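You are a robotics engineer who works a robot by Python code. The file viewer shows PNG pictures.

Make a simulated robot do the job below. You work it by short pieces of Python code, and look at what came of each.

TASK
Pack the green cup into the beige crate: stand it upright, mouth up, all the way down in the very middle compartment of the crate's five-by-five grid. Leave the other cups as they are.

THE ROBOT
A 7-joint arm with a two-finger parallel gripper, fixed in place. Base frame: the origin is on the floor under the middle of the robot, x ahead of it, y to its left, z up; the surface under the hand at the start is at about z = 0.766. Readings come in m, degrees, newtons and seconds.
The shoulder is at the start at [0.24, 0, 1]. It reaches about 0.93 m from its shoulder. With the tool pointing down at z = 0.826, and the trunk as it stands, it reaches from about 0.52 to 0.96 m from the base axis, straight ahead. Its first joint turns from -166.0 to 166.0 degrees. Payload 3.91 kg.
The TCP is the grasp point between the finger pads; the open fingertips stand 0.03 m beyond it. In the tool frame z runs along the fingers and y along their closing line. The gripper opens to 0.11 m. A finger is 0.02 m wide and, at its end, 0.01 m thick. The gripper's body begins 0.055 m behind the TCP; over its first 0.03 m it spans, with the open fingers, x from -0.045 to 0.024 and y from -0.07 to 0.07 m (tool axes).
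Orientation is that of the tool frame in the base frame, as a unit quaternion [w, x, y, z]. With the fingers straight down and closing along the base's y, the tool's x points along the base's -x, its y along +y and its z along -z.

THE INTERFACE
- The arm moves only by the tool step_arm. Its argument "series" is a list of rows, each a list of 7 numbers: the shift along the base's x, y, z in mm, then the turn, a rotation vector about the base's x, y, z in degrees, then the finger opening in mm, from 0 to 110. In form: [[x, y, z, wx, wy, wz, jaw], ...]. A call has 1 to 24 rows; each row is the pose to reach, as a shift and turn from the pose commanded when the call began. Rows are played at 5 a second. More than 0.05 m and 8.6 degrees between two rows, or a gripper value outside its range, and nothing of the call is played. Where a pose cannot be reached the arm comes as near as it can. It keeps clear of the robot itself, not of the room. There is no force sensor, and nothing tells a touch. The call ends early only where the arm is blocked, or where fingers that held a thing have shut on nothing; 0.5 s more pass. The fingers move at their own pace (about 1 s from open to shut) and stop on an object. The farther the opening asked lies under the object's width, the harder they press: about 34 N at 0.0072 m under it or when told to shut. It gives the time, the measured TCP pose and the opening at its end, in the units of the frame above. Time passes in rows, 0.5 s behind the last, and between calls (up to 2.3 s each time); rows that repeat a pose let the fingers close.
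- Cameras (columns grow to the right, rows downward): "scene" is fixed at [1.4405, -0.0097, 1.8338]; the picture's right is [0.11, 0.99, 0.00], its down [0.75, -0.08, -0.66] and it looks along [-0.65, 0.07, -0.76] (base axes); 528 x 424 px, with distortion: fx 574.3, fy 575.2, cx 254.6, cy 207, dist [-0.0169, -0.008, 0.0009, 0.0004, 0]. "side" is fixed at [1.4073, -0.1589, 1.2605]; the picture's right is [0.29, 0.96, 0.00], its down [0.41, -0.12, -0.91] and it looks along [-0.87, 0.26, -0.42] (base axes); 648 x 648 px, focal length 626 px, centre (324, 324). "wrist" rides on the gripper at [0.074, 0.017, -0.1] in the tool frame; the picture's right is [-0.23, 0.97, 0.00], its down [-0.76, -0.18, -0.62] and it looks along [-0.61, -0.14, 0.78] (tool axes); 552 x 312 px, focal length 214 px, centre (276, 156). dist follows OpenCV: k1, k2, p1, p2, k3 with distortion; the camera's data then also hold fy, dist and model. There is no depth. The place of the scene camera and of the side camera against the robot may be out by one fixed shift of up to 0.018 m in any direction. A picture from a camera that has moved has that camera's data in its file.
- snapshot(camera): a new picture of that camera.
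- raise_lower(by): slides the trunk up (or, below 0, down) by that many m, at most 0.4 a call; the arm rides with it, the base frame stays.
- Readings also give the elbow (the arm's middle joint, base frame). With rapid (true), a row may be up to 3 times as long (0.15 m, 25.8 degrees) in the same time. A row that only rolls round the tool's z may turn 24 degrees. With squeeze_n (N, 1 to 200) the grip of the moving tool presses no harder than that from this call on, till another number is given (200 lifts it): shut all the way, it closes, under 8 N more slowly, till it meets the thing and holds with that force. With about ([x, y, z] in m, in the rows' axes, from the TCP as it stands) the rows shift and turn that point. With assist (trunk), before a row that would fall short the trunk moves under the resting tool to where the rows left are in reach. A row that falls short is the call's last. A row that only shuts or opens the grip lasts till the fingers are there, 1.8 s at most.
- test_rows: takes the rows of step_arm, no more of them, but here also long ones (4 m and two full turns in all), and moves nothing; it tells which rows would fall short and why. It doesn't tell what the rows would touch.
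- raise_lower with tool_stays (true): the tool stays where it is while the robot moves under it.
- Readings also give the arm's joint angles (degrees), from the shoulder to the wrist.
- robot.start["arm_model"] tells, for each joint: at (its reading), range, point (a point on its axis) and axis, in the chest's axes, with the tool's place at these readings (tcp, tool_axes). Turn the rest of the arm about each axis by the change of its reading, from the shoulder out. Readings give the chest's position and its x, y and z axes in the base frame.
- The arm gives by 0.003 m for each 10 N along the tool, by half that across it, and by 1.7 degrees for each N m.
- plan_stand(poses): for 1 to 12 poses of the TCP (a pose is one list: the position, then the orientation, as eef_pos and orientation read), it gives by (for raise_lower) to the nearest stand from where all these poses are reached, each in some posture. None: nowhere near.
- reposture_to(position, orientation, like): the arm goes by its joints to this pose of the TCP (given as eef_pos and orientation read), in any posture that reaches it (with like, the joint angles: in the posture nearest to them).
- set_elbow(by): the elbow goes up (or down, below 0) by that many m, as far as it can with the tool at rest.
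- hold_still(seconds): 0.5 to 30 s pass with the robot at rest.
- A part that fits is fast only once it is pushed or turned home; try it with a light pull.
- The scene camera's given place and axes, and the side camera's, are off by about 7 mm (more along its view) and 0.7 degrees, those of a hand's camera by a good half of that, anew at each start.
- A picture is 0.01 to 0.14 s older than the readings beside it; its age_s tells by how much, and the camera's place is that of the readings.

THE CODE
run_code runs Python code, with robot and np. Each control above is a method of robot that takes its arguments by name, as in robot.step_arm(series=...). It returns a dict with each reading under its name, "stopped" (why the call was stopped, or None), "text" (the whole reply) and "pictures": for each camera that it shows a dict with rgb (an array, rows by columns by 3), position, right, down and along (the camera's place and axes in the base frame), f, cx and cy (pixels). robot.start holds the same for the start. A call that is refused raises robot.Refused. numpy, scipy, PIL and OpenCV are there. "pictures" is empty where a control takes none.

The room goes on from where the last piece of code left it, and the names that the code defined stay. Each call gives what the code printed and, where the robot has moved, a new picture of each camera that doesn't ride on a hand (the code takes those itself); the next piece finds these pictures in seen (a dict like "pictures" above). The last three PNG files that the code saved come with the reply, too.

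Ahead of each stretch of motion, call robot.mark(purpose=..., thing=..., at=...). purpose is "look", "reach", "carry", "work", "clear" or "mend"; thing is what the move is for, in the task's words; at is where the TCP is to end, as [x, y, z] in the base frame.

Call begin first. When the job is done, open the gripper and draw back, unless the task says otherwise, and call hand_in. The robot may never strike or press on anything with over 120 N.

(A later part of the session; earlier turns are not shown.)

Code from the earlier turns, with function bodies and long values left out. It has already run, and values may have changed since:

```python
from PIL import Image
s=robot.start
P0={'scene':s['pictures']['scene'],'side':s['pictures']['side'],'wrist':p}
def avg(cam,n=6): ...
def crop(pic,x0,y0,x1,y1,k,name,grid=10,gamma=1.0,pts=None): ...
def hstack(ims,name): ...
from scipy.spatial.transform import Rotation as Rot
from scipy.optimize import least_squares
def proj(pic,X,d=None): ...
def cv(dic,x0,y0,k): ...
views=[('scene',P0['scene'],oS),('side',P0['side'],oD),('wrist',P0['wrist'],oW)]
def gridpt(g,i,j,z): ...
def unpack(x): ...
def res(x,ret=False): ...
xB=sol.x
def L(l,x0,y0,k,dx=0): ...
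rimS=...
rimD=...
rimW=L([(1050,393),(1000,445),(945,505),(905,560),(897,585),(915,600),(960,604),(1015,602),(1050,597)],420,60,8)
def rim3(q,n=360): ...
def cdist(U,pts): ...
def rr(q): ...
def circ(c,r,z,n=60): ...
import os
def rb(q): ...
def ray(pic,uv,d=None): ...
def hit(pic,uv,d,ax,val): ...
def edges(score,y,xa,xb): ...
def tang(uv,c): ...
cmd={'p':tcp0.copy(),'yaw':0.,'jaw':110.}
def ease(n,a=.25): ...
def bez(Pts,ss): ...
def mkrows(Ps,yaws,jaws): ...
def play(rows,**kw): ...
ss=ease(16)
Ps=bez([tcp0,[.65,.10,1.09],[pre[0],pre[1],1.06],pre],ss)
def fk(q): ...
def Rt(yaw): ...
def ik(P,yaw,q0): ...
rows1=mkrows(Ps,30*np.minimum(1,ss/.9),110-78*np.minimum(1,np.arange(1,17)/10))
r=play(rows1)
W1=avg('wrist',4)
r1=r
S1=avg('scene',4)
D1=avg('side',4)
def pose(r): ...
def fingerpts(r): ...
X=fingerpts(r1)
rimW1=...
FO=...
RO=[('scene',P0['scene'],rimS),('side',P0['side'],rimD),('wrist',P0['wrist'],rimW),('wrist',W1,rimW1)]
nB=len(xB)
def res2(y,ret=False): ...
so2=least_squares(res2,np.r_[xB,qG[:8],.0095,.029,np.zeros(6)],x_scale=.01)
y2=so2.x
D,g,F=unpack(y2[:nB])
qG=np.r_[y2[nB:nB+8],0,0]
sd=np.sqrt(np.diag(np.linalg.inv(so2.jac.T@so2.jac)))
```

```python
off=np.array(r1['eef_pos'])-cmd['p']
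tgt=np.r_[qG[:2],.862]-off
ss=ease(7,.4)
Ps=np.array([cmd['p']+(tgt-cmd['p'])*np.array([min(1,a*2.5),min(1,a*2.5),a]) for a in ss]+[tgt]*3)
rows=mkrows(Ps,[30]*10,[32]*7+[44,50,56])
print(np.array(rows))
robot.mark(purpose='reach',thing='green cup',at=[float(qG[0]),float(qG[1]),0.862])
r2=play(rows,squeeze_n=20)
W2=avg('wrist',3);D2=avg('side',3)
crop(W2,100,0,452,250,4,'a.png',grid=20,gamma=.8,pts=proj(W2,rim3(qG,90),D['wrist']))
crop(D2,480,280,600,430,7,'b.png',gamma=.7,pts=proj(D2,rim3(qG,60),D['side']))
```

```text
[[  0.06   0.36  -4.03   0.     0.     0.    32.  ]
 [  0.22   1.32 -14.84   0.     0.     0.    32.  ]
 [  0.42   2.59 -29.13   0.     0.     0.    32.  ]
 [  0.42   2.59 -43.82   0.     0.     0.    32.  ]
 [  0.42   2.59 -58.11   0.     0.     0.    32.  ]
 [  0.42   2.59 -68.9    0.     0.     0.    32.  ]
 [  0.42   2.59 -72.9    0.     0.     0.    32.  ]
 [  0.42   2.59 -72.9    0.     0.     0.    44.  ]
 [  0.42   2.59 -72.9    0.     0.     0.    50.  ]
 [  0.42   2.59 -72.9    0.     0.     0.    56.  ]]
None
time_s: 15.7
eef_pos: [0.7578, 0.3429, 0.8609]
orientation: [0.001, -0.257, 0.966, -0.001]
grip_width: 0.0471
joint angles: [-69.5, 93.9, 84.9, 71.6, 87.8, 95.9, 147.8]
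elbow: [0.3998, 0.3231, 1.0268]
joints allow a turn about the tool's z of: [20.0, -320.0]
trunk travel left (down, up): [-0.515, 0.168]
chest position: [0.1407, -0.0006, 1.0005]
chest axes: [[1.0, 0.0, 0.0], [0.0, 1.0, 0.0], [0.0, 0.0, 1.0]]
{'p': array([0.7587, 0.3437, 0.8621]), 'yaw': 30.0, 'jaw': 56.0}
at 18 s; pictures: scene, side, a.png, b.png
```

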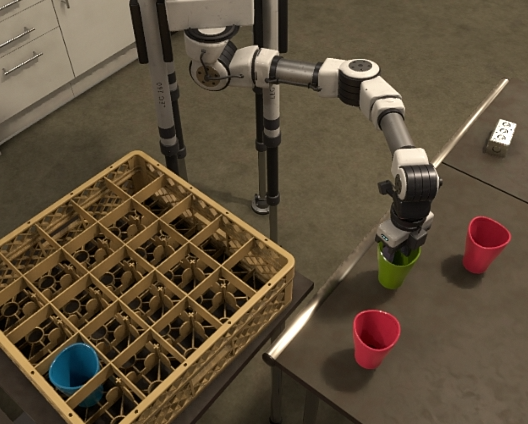

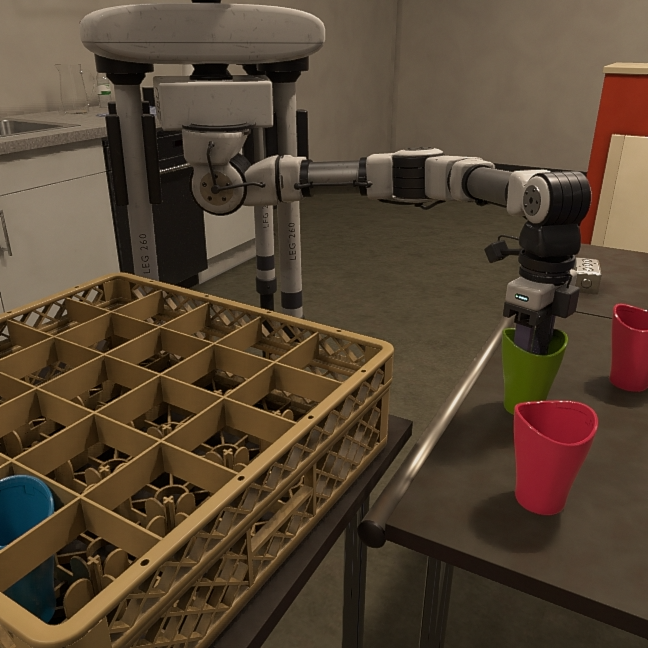

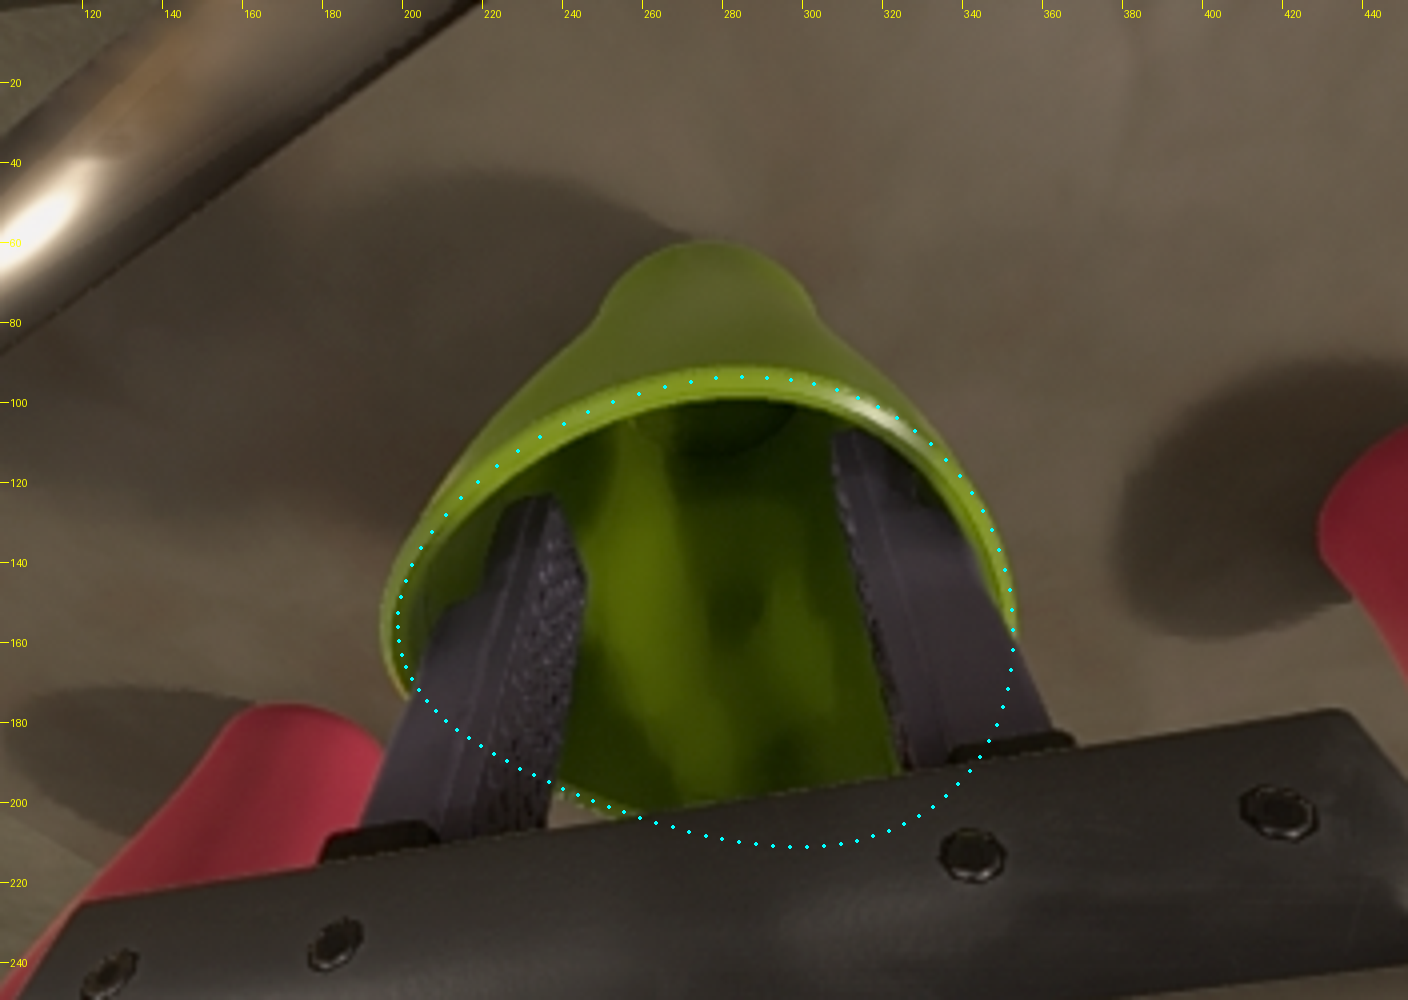

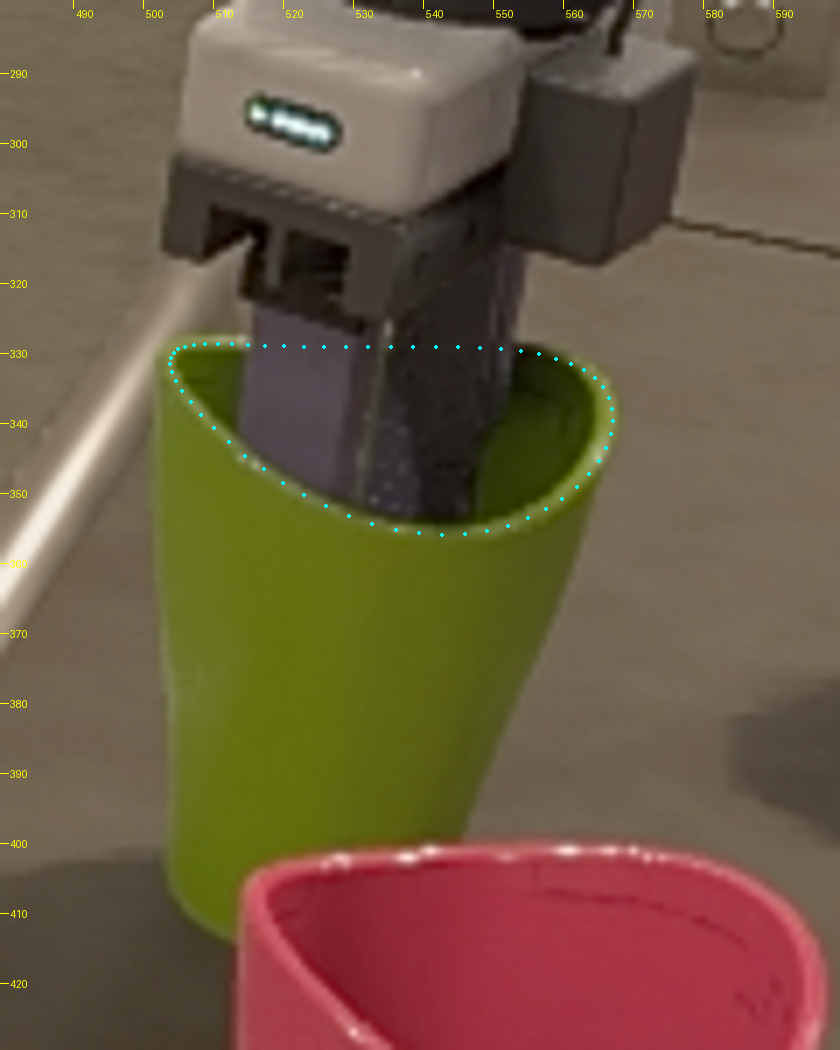

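```python
def gmask(p):
    a=p['rgb'].astype(int);return (a[...,1]>a[...,0]+3)&(a[...,1]>a[...,2]+20)
robot.mark(purpose='carry',thing='green cup',at=[float(g[0]),float(g[1]),0.887])
rows=[[0,0,z,0,0,0,56] for z in(4,12,20)]
r3=play(rows)
W3=robot.snapshot(camera='wrist')['pictures']['wrist']
m2,m3=gmask(W2),gmask(W3);print((m2&m3).sum()/(m2|m3).sum())
Image.fromarray(np.dstack([m2*255,m3*255,m3*255]).astype(np.uint8)[40:220,170:380]).resize((1050,900),0).save('a.png')
```

```text
None
time_s: 18.8
eef_pos: [0.7582, 0.3442, 0.8825]
orientation: [0.001, -0.257, 0.966, -0.001]
grip_width: 0.0471
joint angles: [-69.2, 95.4, 83.9, 70.7, 86.7, 97.3, 148.1]
elbow: [0.4002, 0.3233, 1.0384]
joints allow a turn about the tool's z of: [20.0, -320.0]
trunk travel left (down, up): [-0.515, 0.168]
chest position: [0.1407, -0.0006, 1.0005]
chest axes: [[1.0, 0.0, 0.0], [0.0, 1.0, 0.0], [0.0, 0.0, 1.0]]
{'p': array([0.7587, 0.3437, 0.8821]), 'yaw': 30.0, 'jaw': 56}
0.9627135187896535
at 19 s; pictures: scene, side, a.png
```

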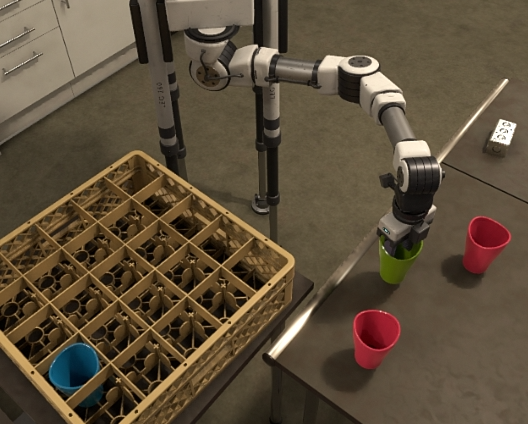

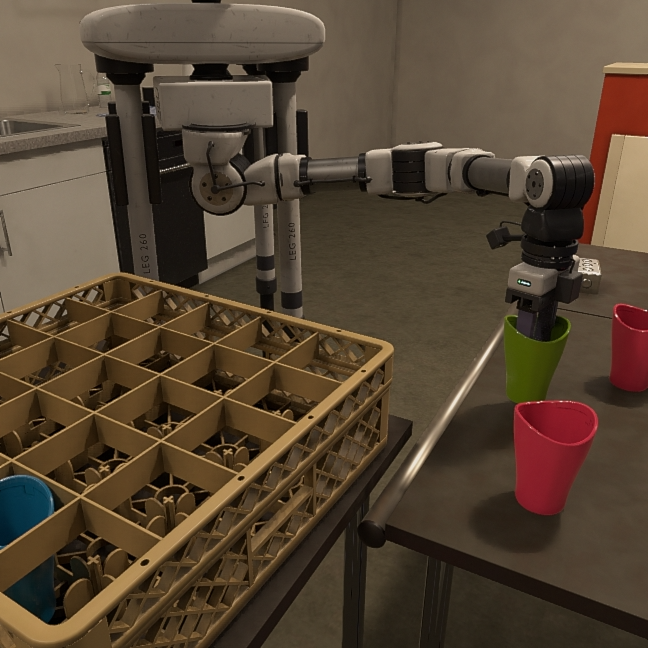

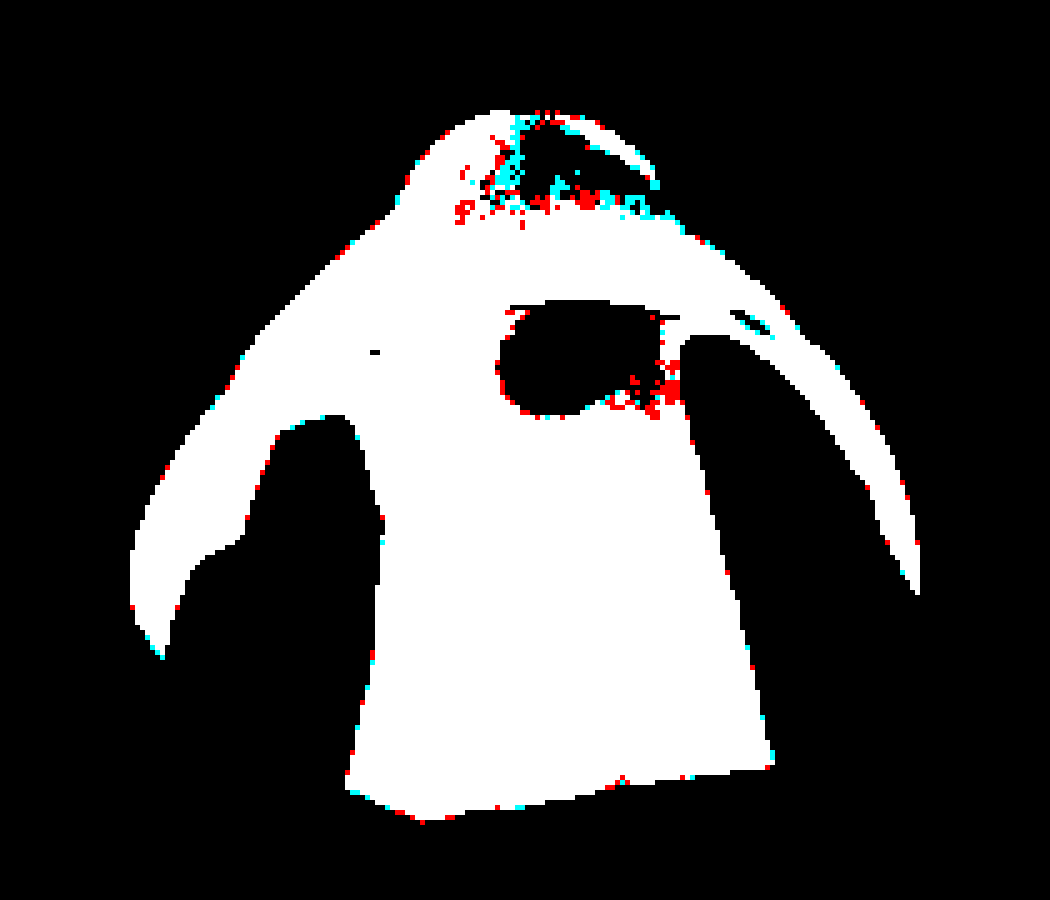

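```python
W3b=robot.snapshot(camera='wrist')['pictures']['wrist'];m=gmask(W3b);iou=(m&m3).sum()/(m|m3).sum();print(iou)
a=cmd['p'].copy();b=np.r_[g[:2],1.022]
ss=ease(22,.22)
Ps=bez([a,[a[0],a[1],1.05],[a[0],a[1]-.03,1.08],[.765,.06,1.05],[b[0],b[1]+.02,1.05],[b[0],b[1],1.055],b],ss)
rows=mkrows(Ps,30+14*np.minimum(1,ss/.8),[56]*22)
print(Ps,np.linalg.norm(np.diff(Ps,axis=0),axis=1).max())
t=robot.test_rows(series=rows)['text'];print(t)
ok=all(q[2]>1.035 for q in Ps if -0.17<q[1]<0.18)
if iou>.93 and ok and 'every row' in t:
    r4=play(rows)
    W4=avg('wrist',2);D4=avg('side',2);S4=avg('scene',2)
    def gridlines(g,n=41):
        return np.array([gridpt(g,i,t,g[5]) for i in range(1,5) for t in np.linspace(0,5,n)]+[gridpt(g,t,i,g[5]) for i in range(1,5) for t in np.linspace(0,5,n)])
    crop(W4,80,0,480,230,4,'a.png',grid=20,gamma=.8,pts=proj(W4,gridlines(g),D['wrist']))
```

```text
0.955991875423155
[[ 0.7587  0.3437  0.8881]
 [ 0.7587  0.3434  0.9054]
 [ 0.7587  0.3417  0.9322]
 [ 0.7588  0.3356  0.9651]
 [ 0.7591  0.3194  0.9978]
 [ 0.7597  0.2915  1.0218]
 [ 0.7605  0.2574  1.0361]
 [ 0.7613  0.2213  1.0444]
 [ 0.7622  0.1846  1.0493]
 [ 0.7631  0.1477  1.0522]
 [ 0.764   0.1106  1.0537]
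 [ 0.7649  0.0736  1.0544]
 [ 0.7658  0.0365  1.0544]
 [ 0.7667 -0.0005  1.0539]
 [ 0.7676 -0.0376  1.0531]
 [ 0.7685 -0.0746  1.052 ]
 [ 0.7694 -0.1116  1.0505]
 [ 0.7703 -0.1482  1.0484]
 [ 0.7711 -0.1815  1.0452]
 [ 0.7717 -0.2075  1.0396]
 [ 0.7719 -0.219   1.0279]
 [ 0.7719 -0.2195  1.022 ]] 0.037062211039116076
every row is in reach
None
time_s: 26.6
eef_pos: [0.7707, -0.2182, 1.0211]
orientation: [0.001, -0.373, 0.928, 0.0]
grip_width: 0.0471
joint angles: [-17.8, 112.6, 83.8, 74.2, 69.7, 101.6, 76.3]
elbow: [0.5663, 0.0691, 1.1445]
joints allow a turn about the tool's z of: [90.0, -250.0]
trunk travel left (down, up): [-0.515, 0.168]
chest position: [0.1407, -0.0007, 1.0005]
chest axes: [[1.0, -0.0001, 0.0], [0.0001, 1.0, 0.0], [0.0, 0.0, 1.0]]
{'p': array([ 0.7719, -0.2195,  1.022 ]), 'yaw': 44.0, 'jaw': 56.0}
at 28 s; pictures: scene, side, a.png
```

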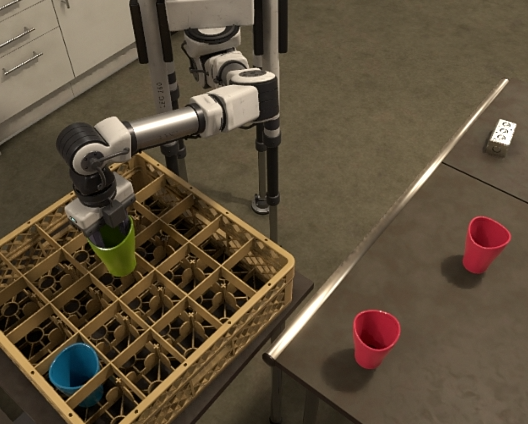

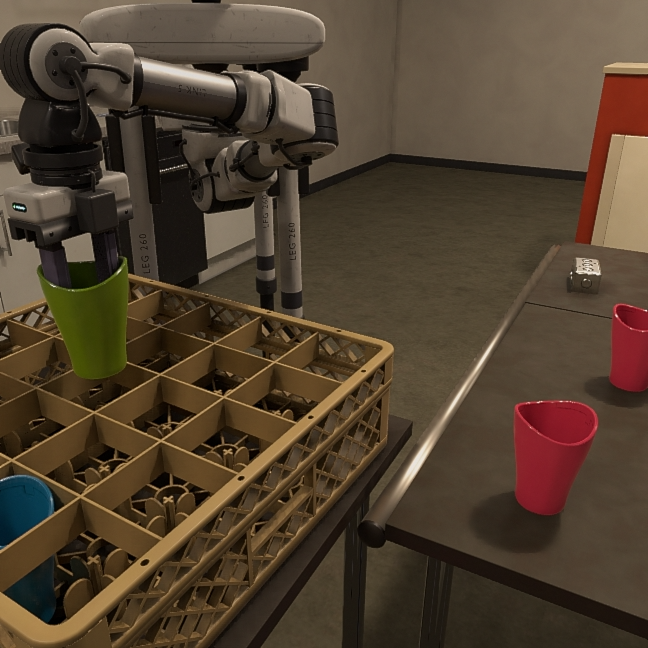

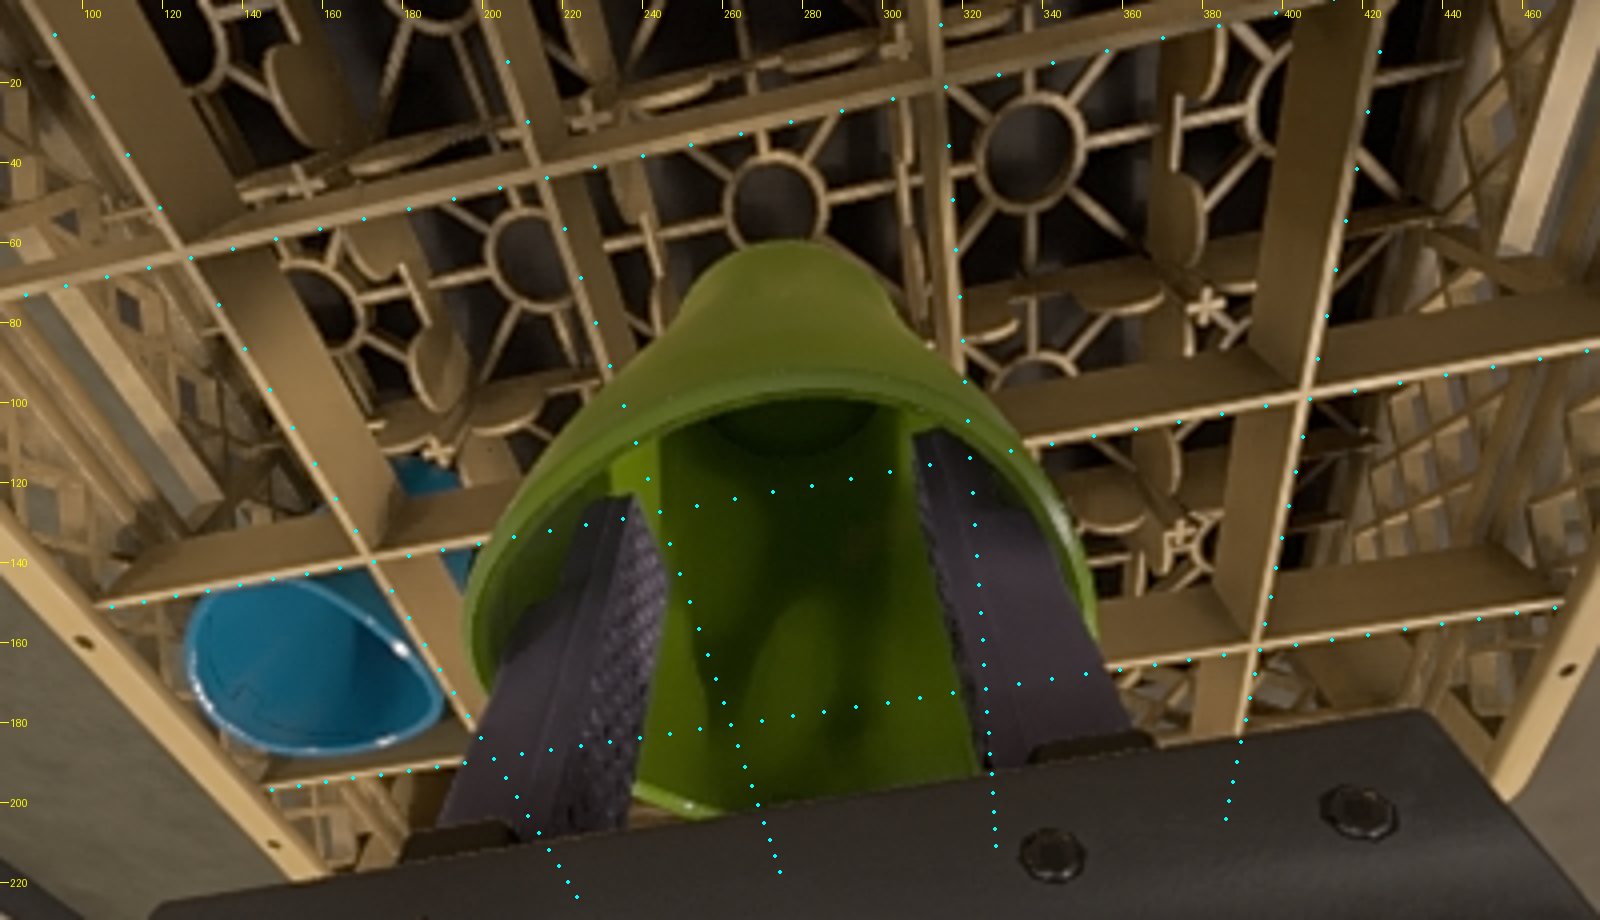

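```python
oW4=cv({(2,4):(182,254),(2,3):(540,172),(2,2):(941,82),(3,1):(1304,395),(4,1):(1254,647),(3,4):(369,559),(2,4,0):(303,184),(2,3,0):(591,120),(2,2,0):(898,48),(3,1,0):(1206,305),(3,4,0):(438,452),(4,1,0):(1181,537)},80,0,4)
views=views[:3]+[('wrist',W4,oW4)]
so3=least_squares(res2,y2,x_scale=.01);y3=so3.x
res(y3[:nB],True);D,g,F=unpack(y3[:nB]);qG=np.r_[y3[nB:nB+8],0,0]
print(D);print(g);print(qG,y3[nB+8:])
# floor rings
RG=[(W4,'wrist',(2.5,2.5),L([(776,205)],80,0,4)[0]),(W4,'wrist',(2.5,1.5),L([(1029,151)],80,0,4)[0]),(P0['scene'],'scene',(2.5,3.5),L([(357,829)],0,140,5)[0]),(P0['scene'],'scene',(2.5,4.5),L([(174,973)],0,140,5)[0]),(P0['scene'],'scene',(1.5,3.5),L([(234,709)],0,140,5)[0]),(P0['wrist'],'wrist',(1.5,.5),L([(889,327)],90,0,5)[0])]
for pic,c,ij,uv in RG:
    o,v=ray(pic,uv,D[c]);cc=gridpt(g,*ij,0)[:2];t=((cc-o[:2])@v[:2])/(v[:2]@v[:2]);print(c,ij,o+t*v,cc)
# cup in hand
t4,R4=pose(r4)
def cupX(c,z,dyaw=14,n=90):
    X=rim3(qG,n)-np.r_[qG[:3]];return Rot.from_euler('z',dyaw,degrees=True).apply(X)+np.r_[c[0],c[1],z]
dz=qG[2]-r2['eef_pos'][2]
X=np.r_[cupX(t4,t4[2]+dz),circ(t4,.0268,t4[2]+dz-.110)]
crop(W4,180,45,370,215,7,'a.png',gamma=.7,pts=proj(W4,X,D['wrist']))
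hstack([crop(S4,75,195,155,290,9,'t.png',gamma=0.7,pts=proj(S4,X,D['scene'])),crop(D4,25,240,145,395,6,'t.png',gamma=0.7,pts=proj(D4,X,D['side']))],'b.png');os.remove('t.png')
```

```text
scene 0.1285623016113341 0.35918174003587566
side 0.1617264550457228 0.4785316737539347
wrist 0.21505680606346836 0.6210697523377178
wrist 0.4187186801243379 1.2982164723057963
{'scene': array([-0.0064,  0.0115, -0.0029,  0.0077, -0.0145,  0.0069]), 'side': array([ 0.0011,  0.012 , -0.0058,  0.0051,  0.003 , -0.0052]), 'wrist': array([ 0.0006, -0.0021, -0.0041, -0.0067,  0.0004,  0.0047])}
[ 0.7725 -0.2213  0.7282  0.0919  0.0918  0.9036  0.8341  0.9096]
[ 0.7606  0.3448  0.8728  0.0416 -0.0047  0.0034 -0.0002 -0.0001  0.
  0.    ] [ 0.0098  0.0287  0.0001 -0.0002 -0.0002  0.0018 -0.0007 -0.0001]
wrist (2.5, 2.5) [ 0.7725 -0.2214  0.7762] [ 0.7725 -0.2213]
wrist (2.5, 1.5) [ 0.7106 -0.1527  0.7785] [ 0.7113 -0.1527]
scene (2.5, 3.5) [ 0.8443 -0.3119  0.9066] [ 0.8336 -0.2898]
scene (2.5, 4.5) [ 0.902  -0.3696  0.9131] [ 0.8947 -0.3584]
scene (1.5, 3.5) [ 0.775  -0.3701  0.8941] [ 0.765 -0.351]
wrist (1.5, 0.5) [ 0.5816 -0.1455  0.7813] [ 0.5817 -0.1453]
at 28 s; pictures: a.png, b.png
```

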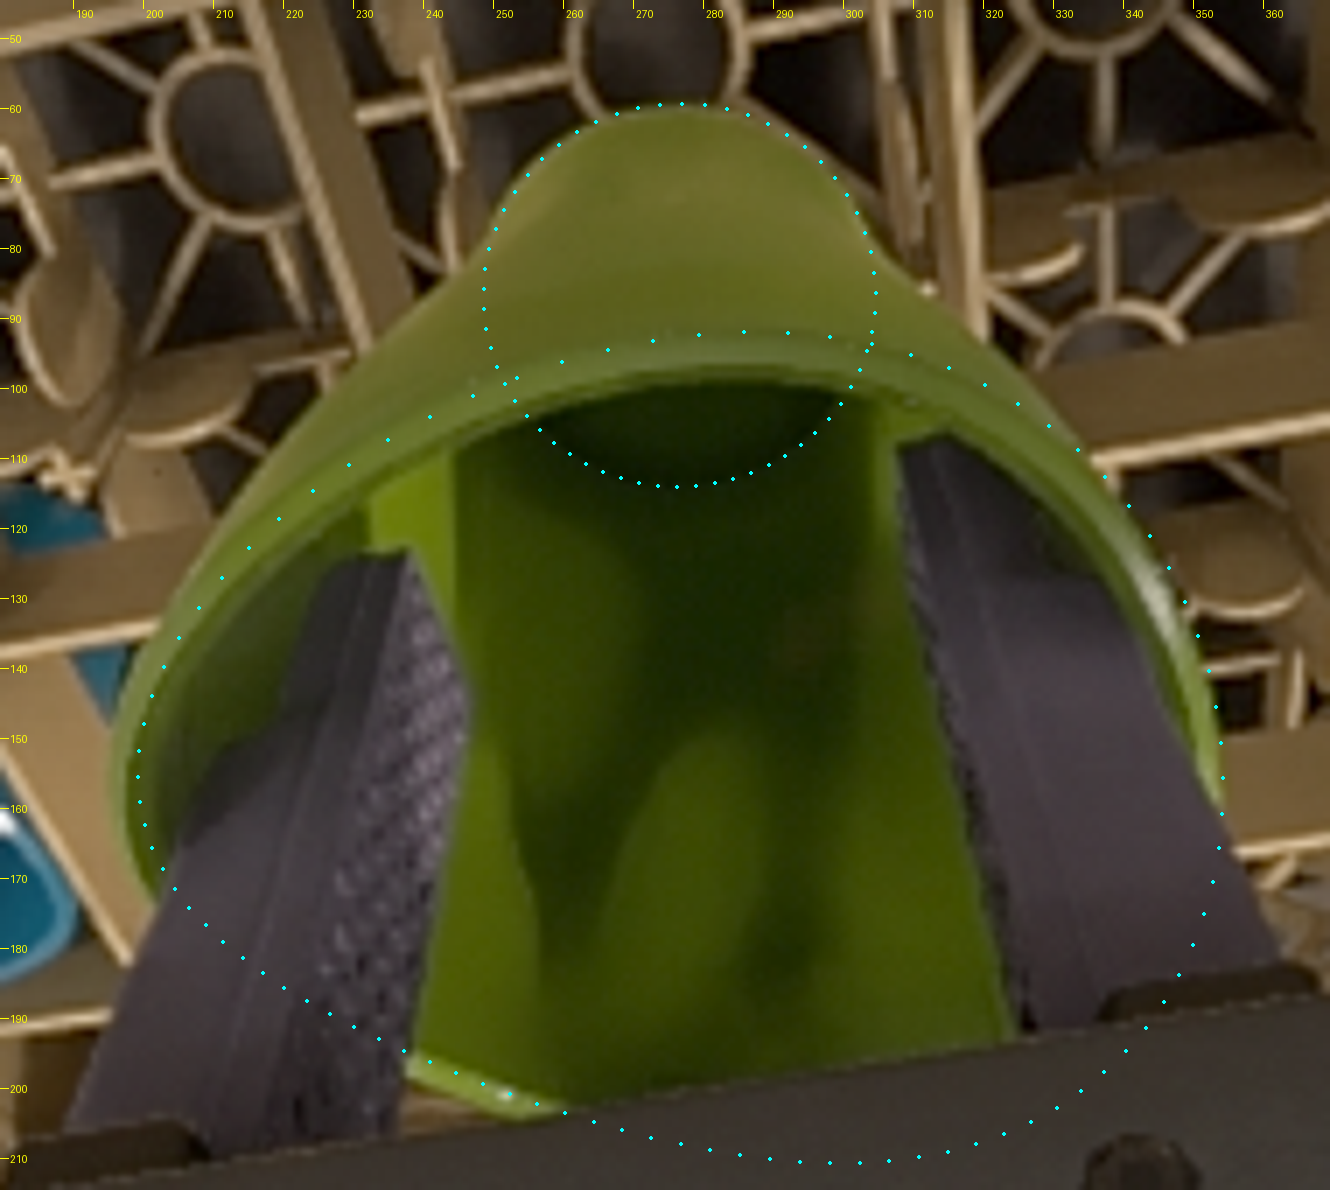

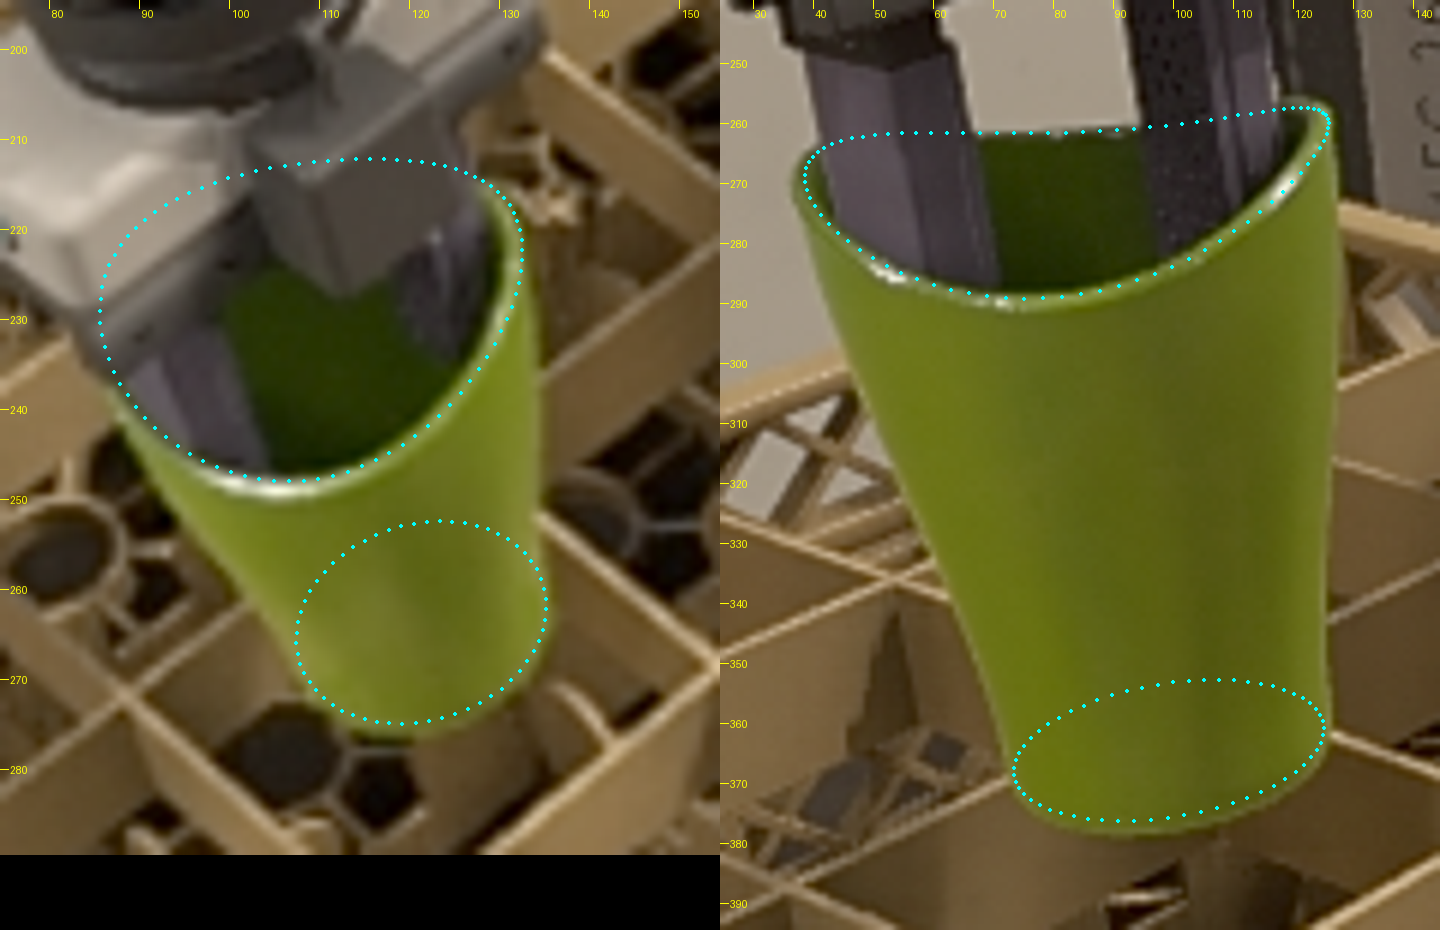

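```python
rimW4=L([(150,893),(127,835),(120,775),(132,705),(170,625),(240,545),(320,480),(420,425),(520,390),(620,362),(740,350),(850,360),(950,392),(1040,447),(1110,522),(1155,590),(1192,680),(1210,760),(420,1070),(505,1097)],180,45,7)
rimS4=L([(125,410),(170,455),(230,481),(285,490),(345,480),(410,447),(460,395),(495,335),(512,280),(512,225),(495,195)],75,195,9)
rimD4=L([(805,160),(799,185),(815,220),(850,250),(890,274),(950,295),(1012,304),(1090,300),(1160,282),(1230,240),(1283,188),(1315,145),(1326,115),(1310,102),(1060,134),(1000,133),(1120,130)],25,240,6,720)
views=views[:3]
n2=len(y3)
def res3(w,ret=False):
    y=w[:n2];e4=w[n2:n2+3];a4=w[n2+3:n2+6];c=w[n2+6:n2+10]
    r=list(res2(y));D,g,F=unpack(y[:nB]);q=np.r_[y[nB:nB+8],0,0]
    Dw=D['wrist']+np.r_[0,0,0,a4]
    X=np.array([gridpt(g,k[0],k[1],g[5] if len(k)==2 else g[6]) for k in oW4])
    e=proj(W4,X-e4,Dw)-np.array(list(oW4.values()));r+=list(e.ravel()/.4)
    if ret:print(np.abs(e).max())
    X=Rot.from_euler('z',c[3]).apply(rim3(q,120)-q[:3])+c[:3]
    for U,pts,sg in((proj(W4,X-e4,Dw),rimW4,1.),(proj(S4,X,D['scene']),rimS4,.6),(proj(D4,X,D['side']),rimD4,.6)):
        e=cdist(U,pts);r+=list(e/sg)
        if ret:print(np.abs(e).max(),e.mean())
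    r+=list(e4/.001)+list(a4/.002)+list((c[:2]-(t4+e4)[:2])/.001)
    return np.array(r)
so4=least_squares(res3,np.r_[y3,np.zeros(6),t4+[0,0,dz],np.radians(14)],x_scale=.01);w4=so4.x;res3(w4,True)
D,g,F=unpack(w4[:nB]);qG=np.r_[w4[nB:nB+8],0,0];c4=w4[n2+6:n2+10]
print(D);print(g);print(qG);print(w4[n2:]);print('cup to centre',g[:2]-c4[:2])
best=min([least_squares(rb,np.r_[gridpt(g,3.5,4.5,.89),a,0,0],x_scale=[.01,.01,.01,1,.01,.01]) for a in(-1,)],key=lambda o:o.cost);qB=best.x
print('blue',qB,best.cost,gridpt(g,3.5,4.5,0))
cells=[(i+.5,j+.5) for i in range(5) for j in range(5)]
for pic,c,ij,uv in RG+[(P0['side'],'side',0,L([(687,940)],0,260,4)[0]),(P0['scene'],'scene',0,L([(405,582)],0,140,5)[0]),(P0['scene'],'scene',0,L([(50,846)],0,140,5)[0])]:
    h=hit(pic,uv,D[c],2,.785);ij=min(cells,key=lambda k:np.linalg.norm(gridpt(g,*k,.785)-h))
    o,v=ray(pic,uv,D[c]);o=o+(w4[n2:n2+3] if pic is W4 else 0);cc=gridpt(g,*ij,0)[:2];t=((cc-o[:2])@v[:2])/(v[:2]@v[:2]);print(c,ij,o+t*v,cc)
# cup bottom from the side picture's lower outline
bot=L([(1020,795),(1060,822),(1140,834),(1220,825),(1290,795),(1322,762)],25,240,6,720)
ob=least_squares(lambda q:cdist(proj(D4,circ(c4,q[1],q[0],120),D['side']),bot),[.92,.027],x_scale=.01);print('bottom',ob.x,ob.fun,c4[2]-ob.x[0])
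```

```text
1.1809169971651272
1.0270976317502767 0.004609679602062644
0.3558118323032424 0.04948965933243052
1.0478675896530392 0.3359897776303621
{'scene': array([-0.0022,  0.0097,  0.0003,  0.0072, -0.0176,  0.005 ]), 'side': array([ 0.0041,  0.0103, -0.0031,  0.0044, -0.0003, -0.0065]), 'wrist': array([ 0.0005, -0.0022, -0.0045, -0.0057,  0.0024,  0.0026])}
[ 0.7718 -0.2198  0.7315  0.0917  0.0917  0.9042  0.8348  0.9101]
[ 0.7585  0.3449  0.8735  0.0416 -0.0048  0.0036 -0.0002 -0.0001  0.
  0.    ]
[ 0.0002  0.0012  0.     -0.0008  0.0019  0.0006  0.7718 -0.2175  1.0336
  0.2921]
cup to centre [ 0.     -0.0023]
blue [ 0.9635 -0.2952  0.8997 -1.0208 -0.0001 -0.0004] 11.000694563486018 [ 0.9625 -0.295   0.    ]
wrist (2.5, 2.5) [ 0.7721 -0.2203  0.7761] [ 0.7718 -0.2198]
wrist (2.5, 1.5) [ 0.71   -0.1516  0.7779] [ 0.7106 -0.1516]
scene (1.5, 3.5) [ 0.7646 -0.349   0.7866] [ 0.7648 -0.3493]
scene (1.5, 4.5) [ 0.8255 -0.4167  0.7867] [ 0.826  -0.4175]
scene (0.5, 3.5) [ 0.6962 -0.4099  0.7858] [ 0.6966 -0.4105]
wrist (1.5, 0.5) [ 0.581  -0.145   0.7816] [ 0.5811 -0.1446]
side (3.5, 2.5) [ 0.84   -0.1583  0.787 ] [ 0.84   -0.1585]
scene (0.5, 2.5) [ 0.6349 -0.3413  0.7858] [ 0.6353 -0.3423]
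scene (0.5, 4.5) [ 0.7579 -0.4789  0.7856] [ 0.7578 -0.4787]
bottom [0.9209 0.0261] [-0.7199 -1.2358 -0.478   0.3919  0.7959  1.224 ] 0.1126789868645739
at 28 s; pictures: none, as the robot has not moved
```

```python
ss=ease(8,.4)
rows=[[0.,float(-1.6*min(1,2*a)),float(-102*a),0,0,0,56] for a in ss]
r5=play(rows)
W5=avg('wrist',2);D5=avg('side',1);S5=avg('scene',1)
t5,_=pose(r5);c5=c4[:3]+t5-t4;print(c5,g[:2])
X=np.r_[cupX(c5,c5[2],16),gridlines(g)]
crop(W5,60,0,500,230,4,'a.png',grid=20,gamma=.8,pts=proj(W5,X-w4[n2:n2+3],D['wrist']))
hstack([crop(S5,75,225,165,315,9,'t.png',gamma=0.7,pts=proj(S5,X,D['scene'])),crop(D5,25,300,175,430,6,'t.png',gamma=0.7,pts=proj(D5,X,D['side']))],'b.png');os.remove('t.png')
```

```text
None
time_s: 32.3
eef_pos: [0.771, -0.2205, 0.918]
orientation: [0.001, -0.373, 0.928, 0.0]
grip_width: 0.0471
joint angles: [-19.8, 106.0, 89.6, 82.5, 74.4, 92.4, 73.0]
elbow: [0.5792, 0.082, 1.0994]
joints allow a turn about the tool's z of: [100.0, -250.0]
trunk travel left (down, up): [-0.515, 0.168]
chest position: [0.1407, -0.0006, 1.0002]
chest axes: [[1.0, 0.0, 0.0], [0.0, 1.0, 0.0], [0.0, 0.0, 1.0]]
{'p': array([ 0.7719, -0.2211,  0.92  ]), 'yaw': 44.0, 'jaw': 56}
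[ 0.7721 -0.2198  0.9305] [ 0.7718 -0.2198]
at 34 s; pictures: scene, side, a.png, b.png
```

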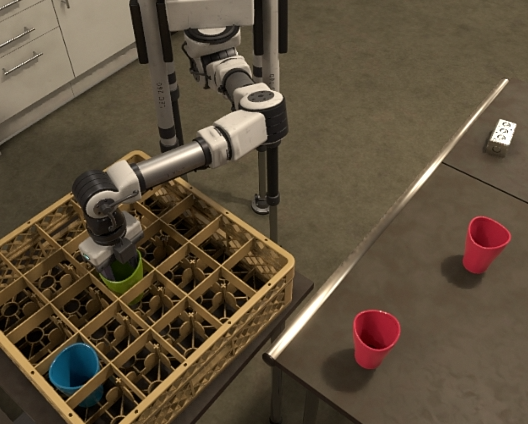

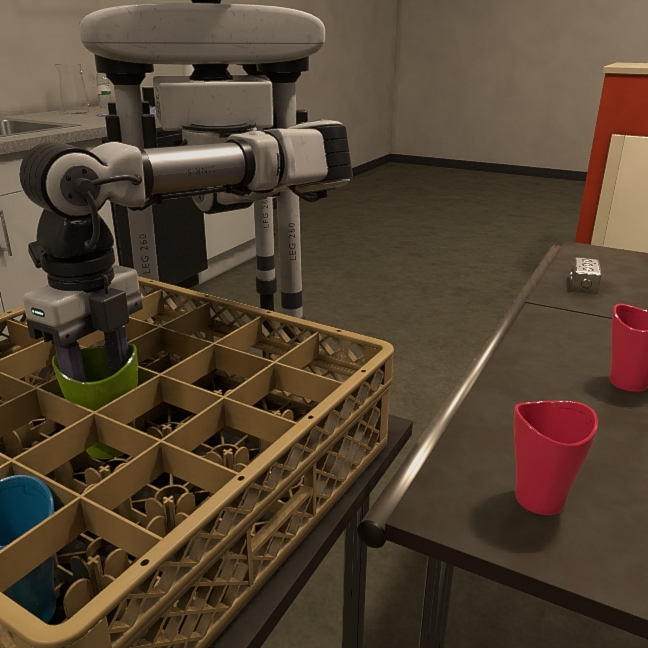

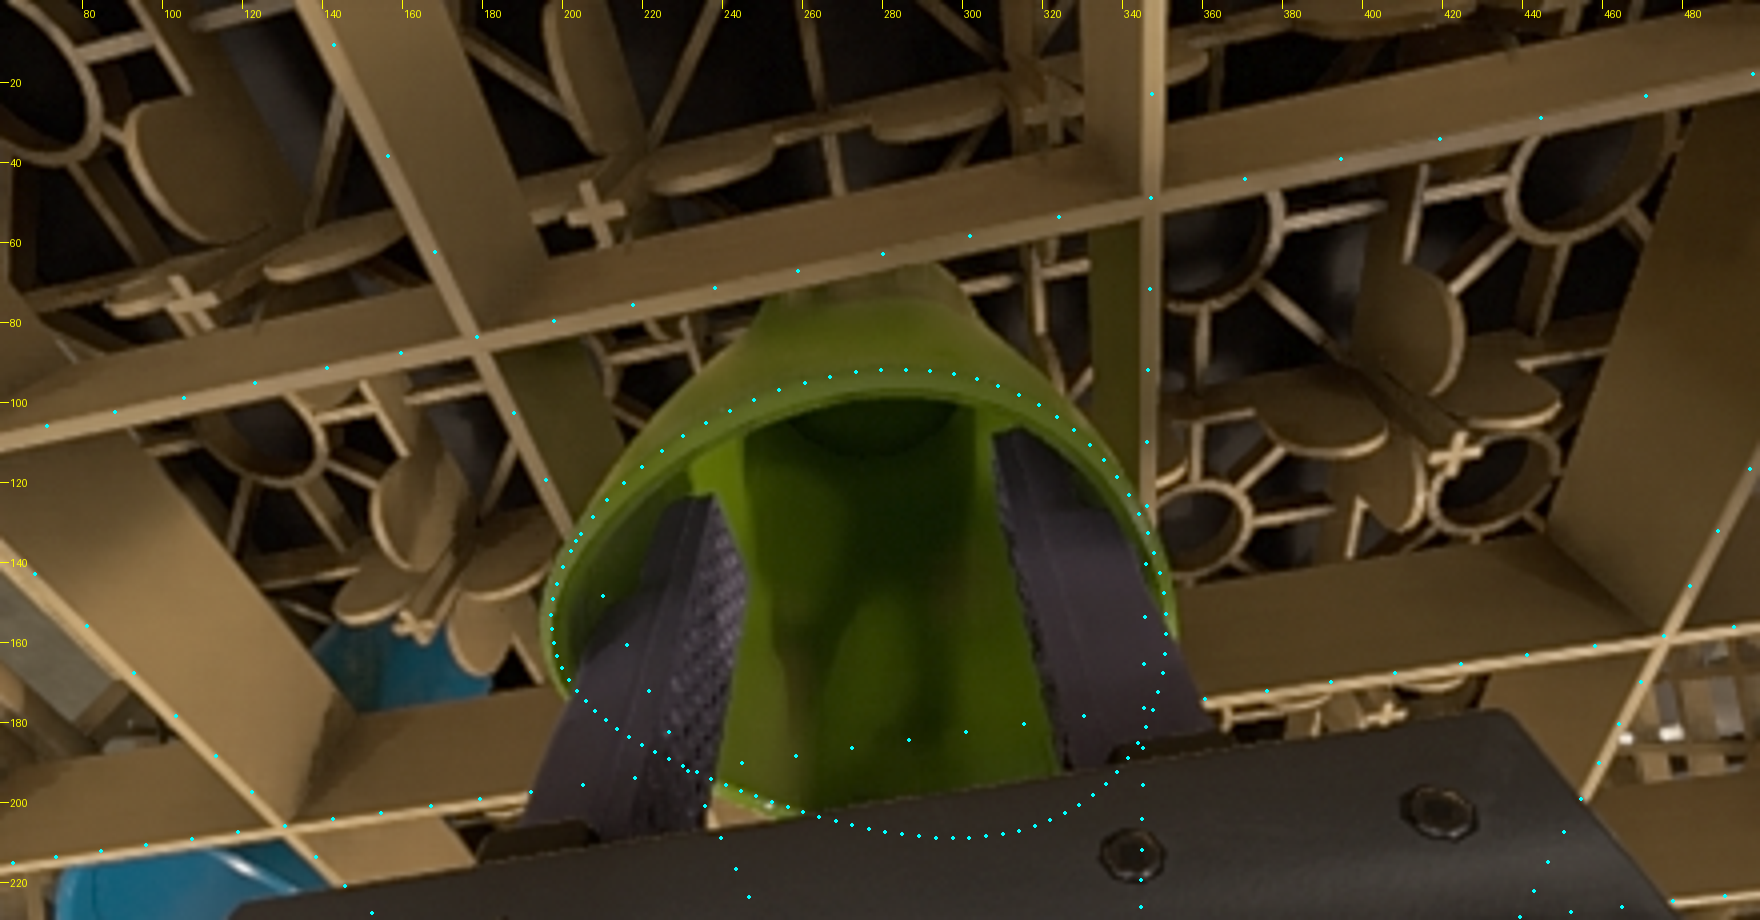

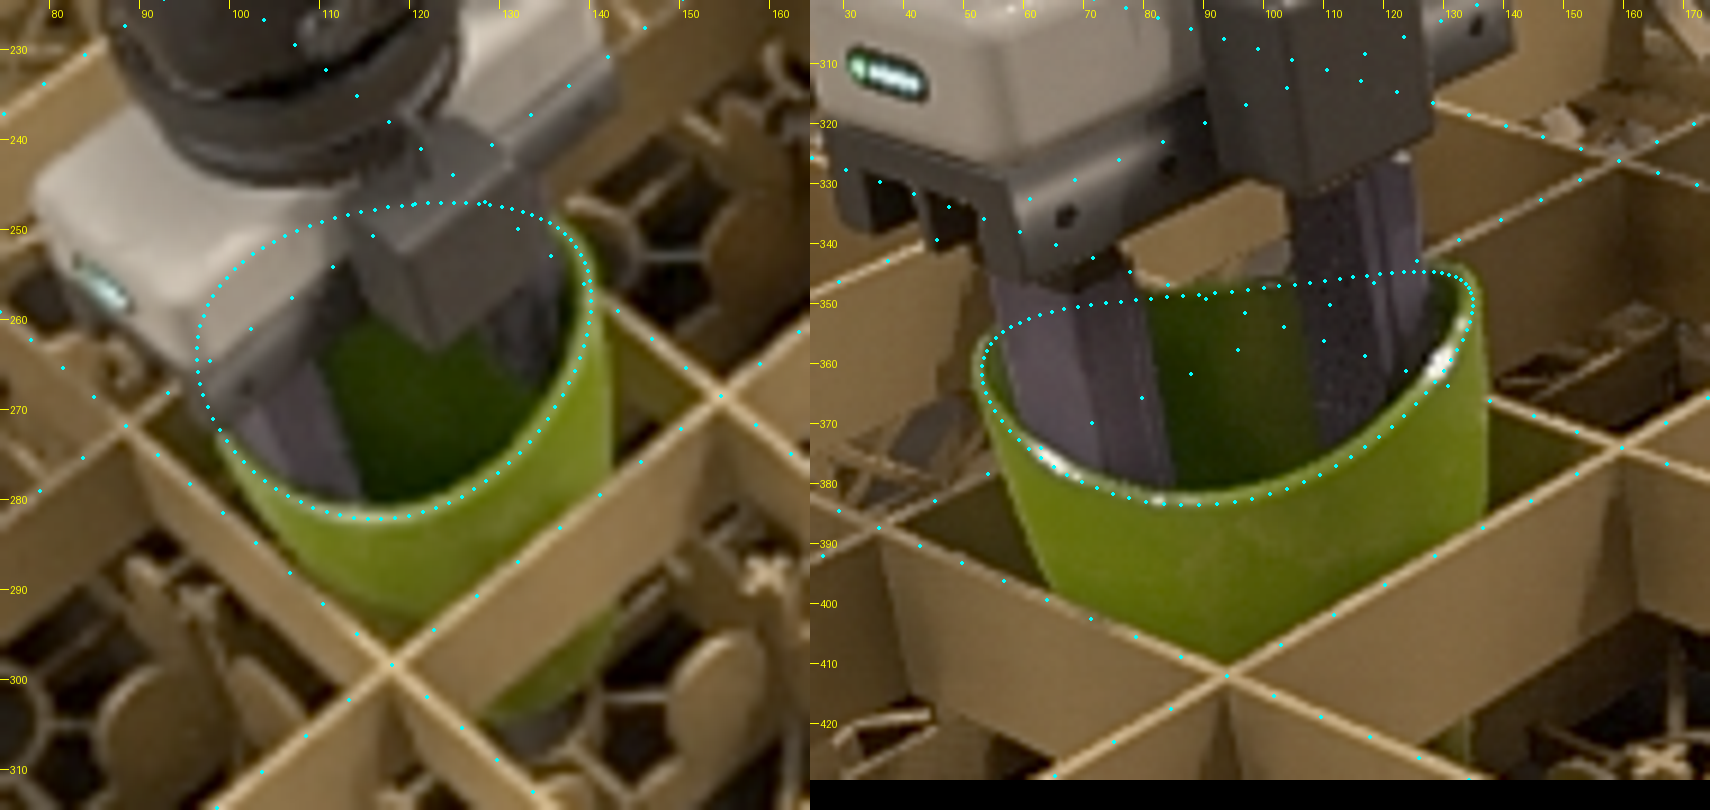

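```python
rows=[[0.,0.,-z,0,0,0,56] for z in(4,12,20,26,30,32,33)]
r6=play(rows)
W6=avg('wrist',1);D6=avg('side',1);S6=avg('scene',1)
t6,_=pose(r6);print(c4[:3]+t6-t4)
X=np.r_[cupX(g,qB[2],16),gridlines(g)]
crop(W6,60,0,500,230,4,'a.png',grid=20,gamma=.8,pts=proj(W6,X-w4[n2:n2+3],D['wrist']))
X=np.r_[X,circ(g,.0265,.787)]
hstack([crop(S6,75,230,165,320,9,'t.png',gamma=0.7,pts=proj(S6,X,D['scene'])),crop(D6,25,335,175,495,6,'t.png',gamma=0.7,pts=proj(D6,X,D['side']))],'b.png');os.remove('t.png')
```

```text
None
time_s: 37.3
eef_pos: [0.7721, -0.22, 0.8871]
orientation: [0.001, -0.373, 0.928, 0.0]
grip_width: 0.0471
joint angles: [-20.1, 103.7, 91.6, 84.0, 76.4, 89.9, 72.4]
elbow: [0.5808, 0.0852, 1.0838]
joints allow a turn about the tool's z of: [100.0, -250.0]
trunk travel left (down, up): [-0.515, 0.168]
chest position: [0.1407, -0.0006, 1.0002]
chest axes: [[1.0, 0.0, 0.0], [0.0, 1.0, 0.0], [0.0, 0.0, 1.0]]
{'p': array([ 0.7719, -0.2211,  0.887 ]), 'yaw': 44.0, 'jaw': 56}
[ 0.7732 -0.2193  0.8996]
at 38 s; pictures: scene, side, a.png, b.png
```

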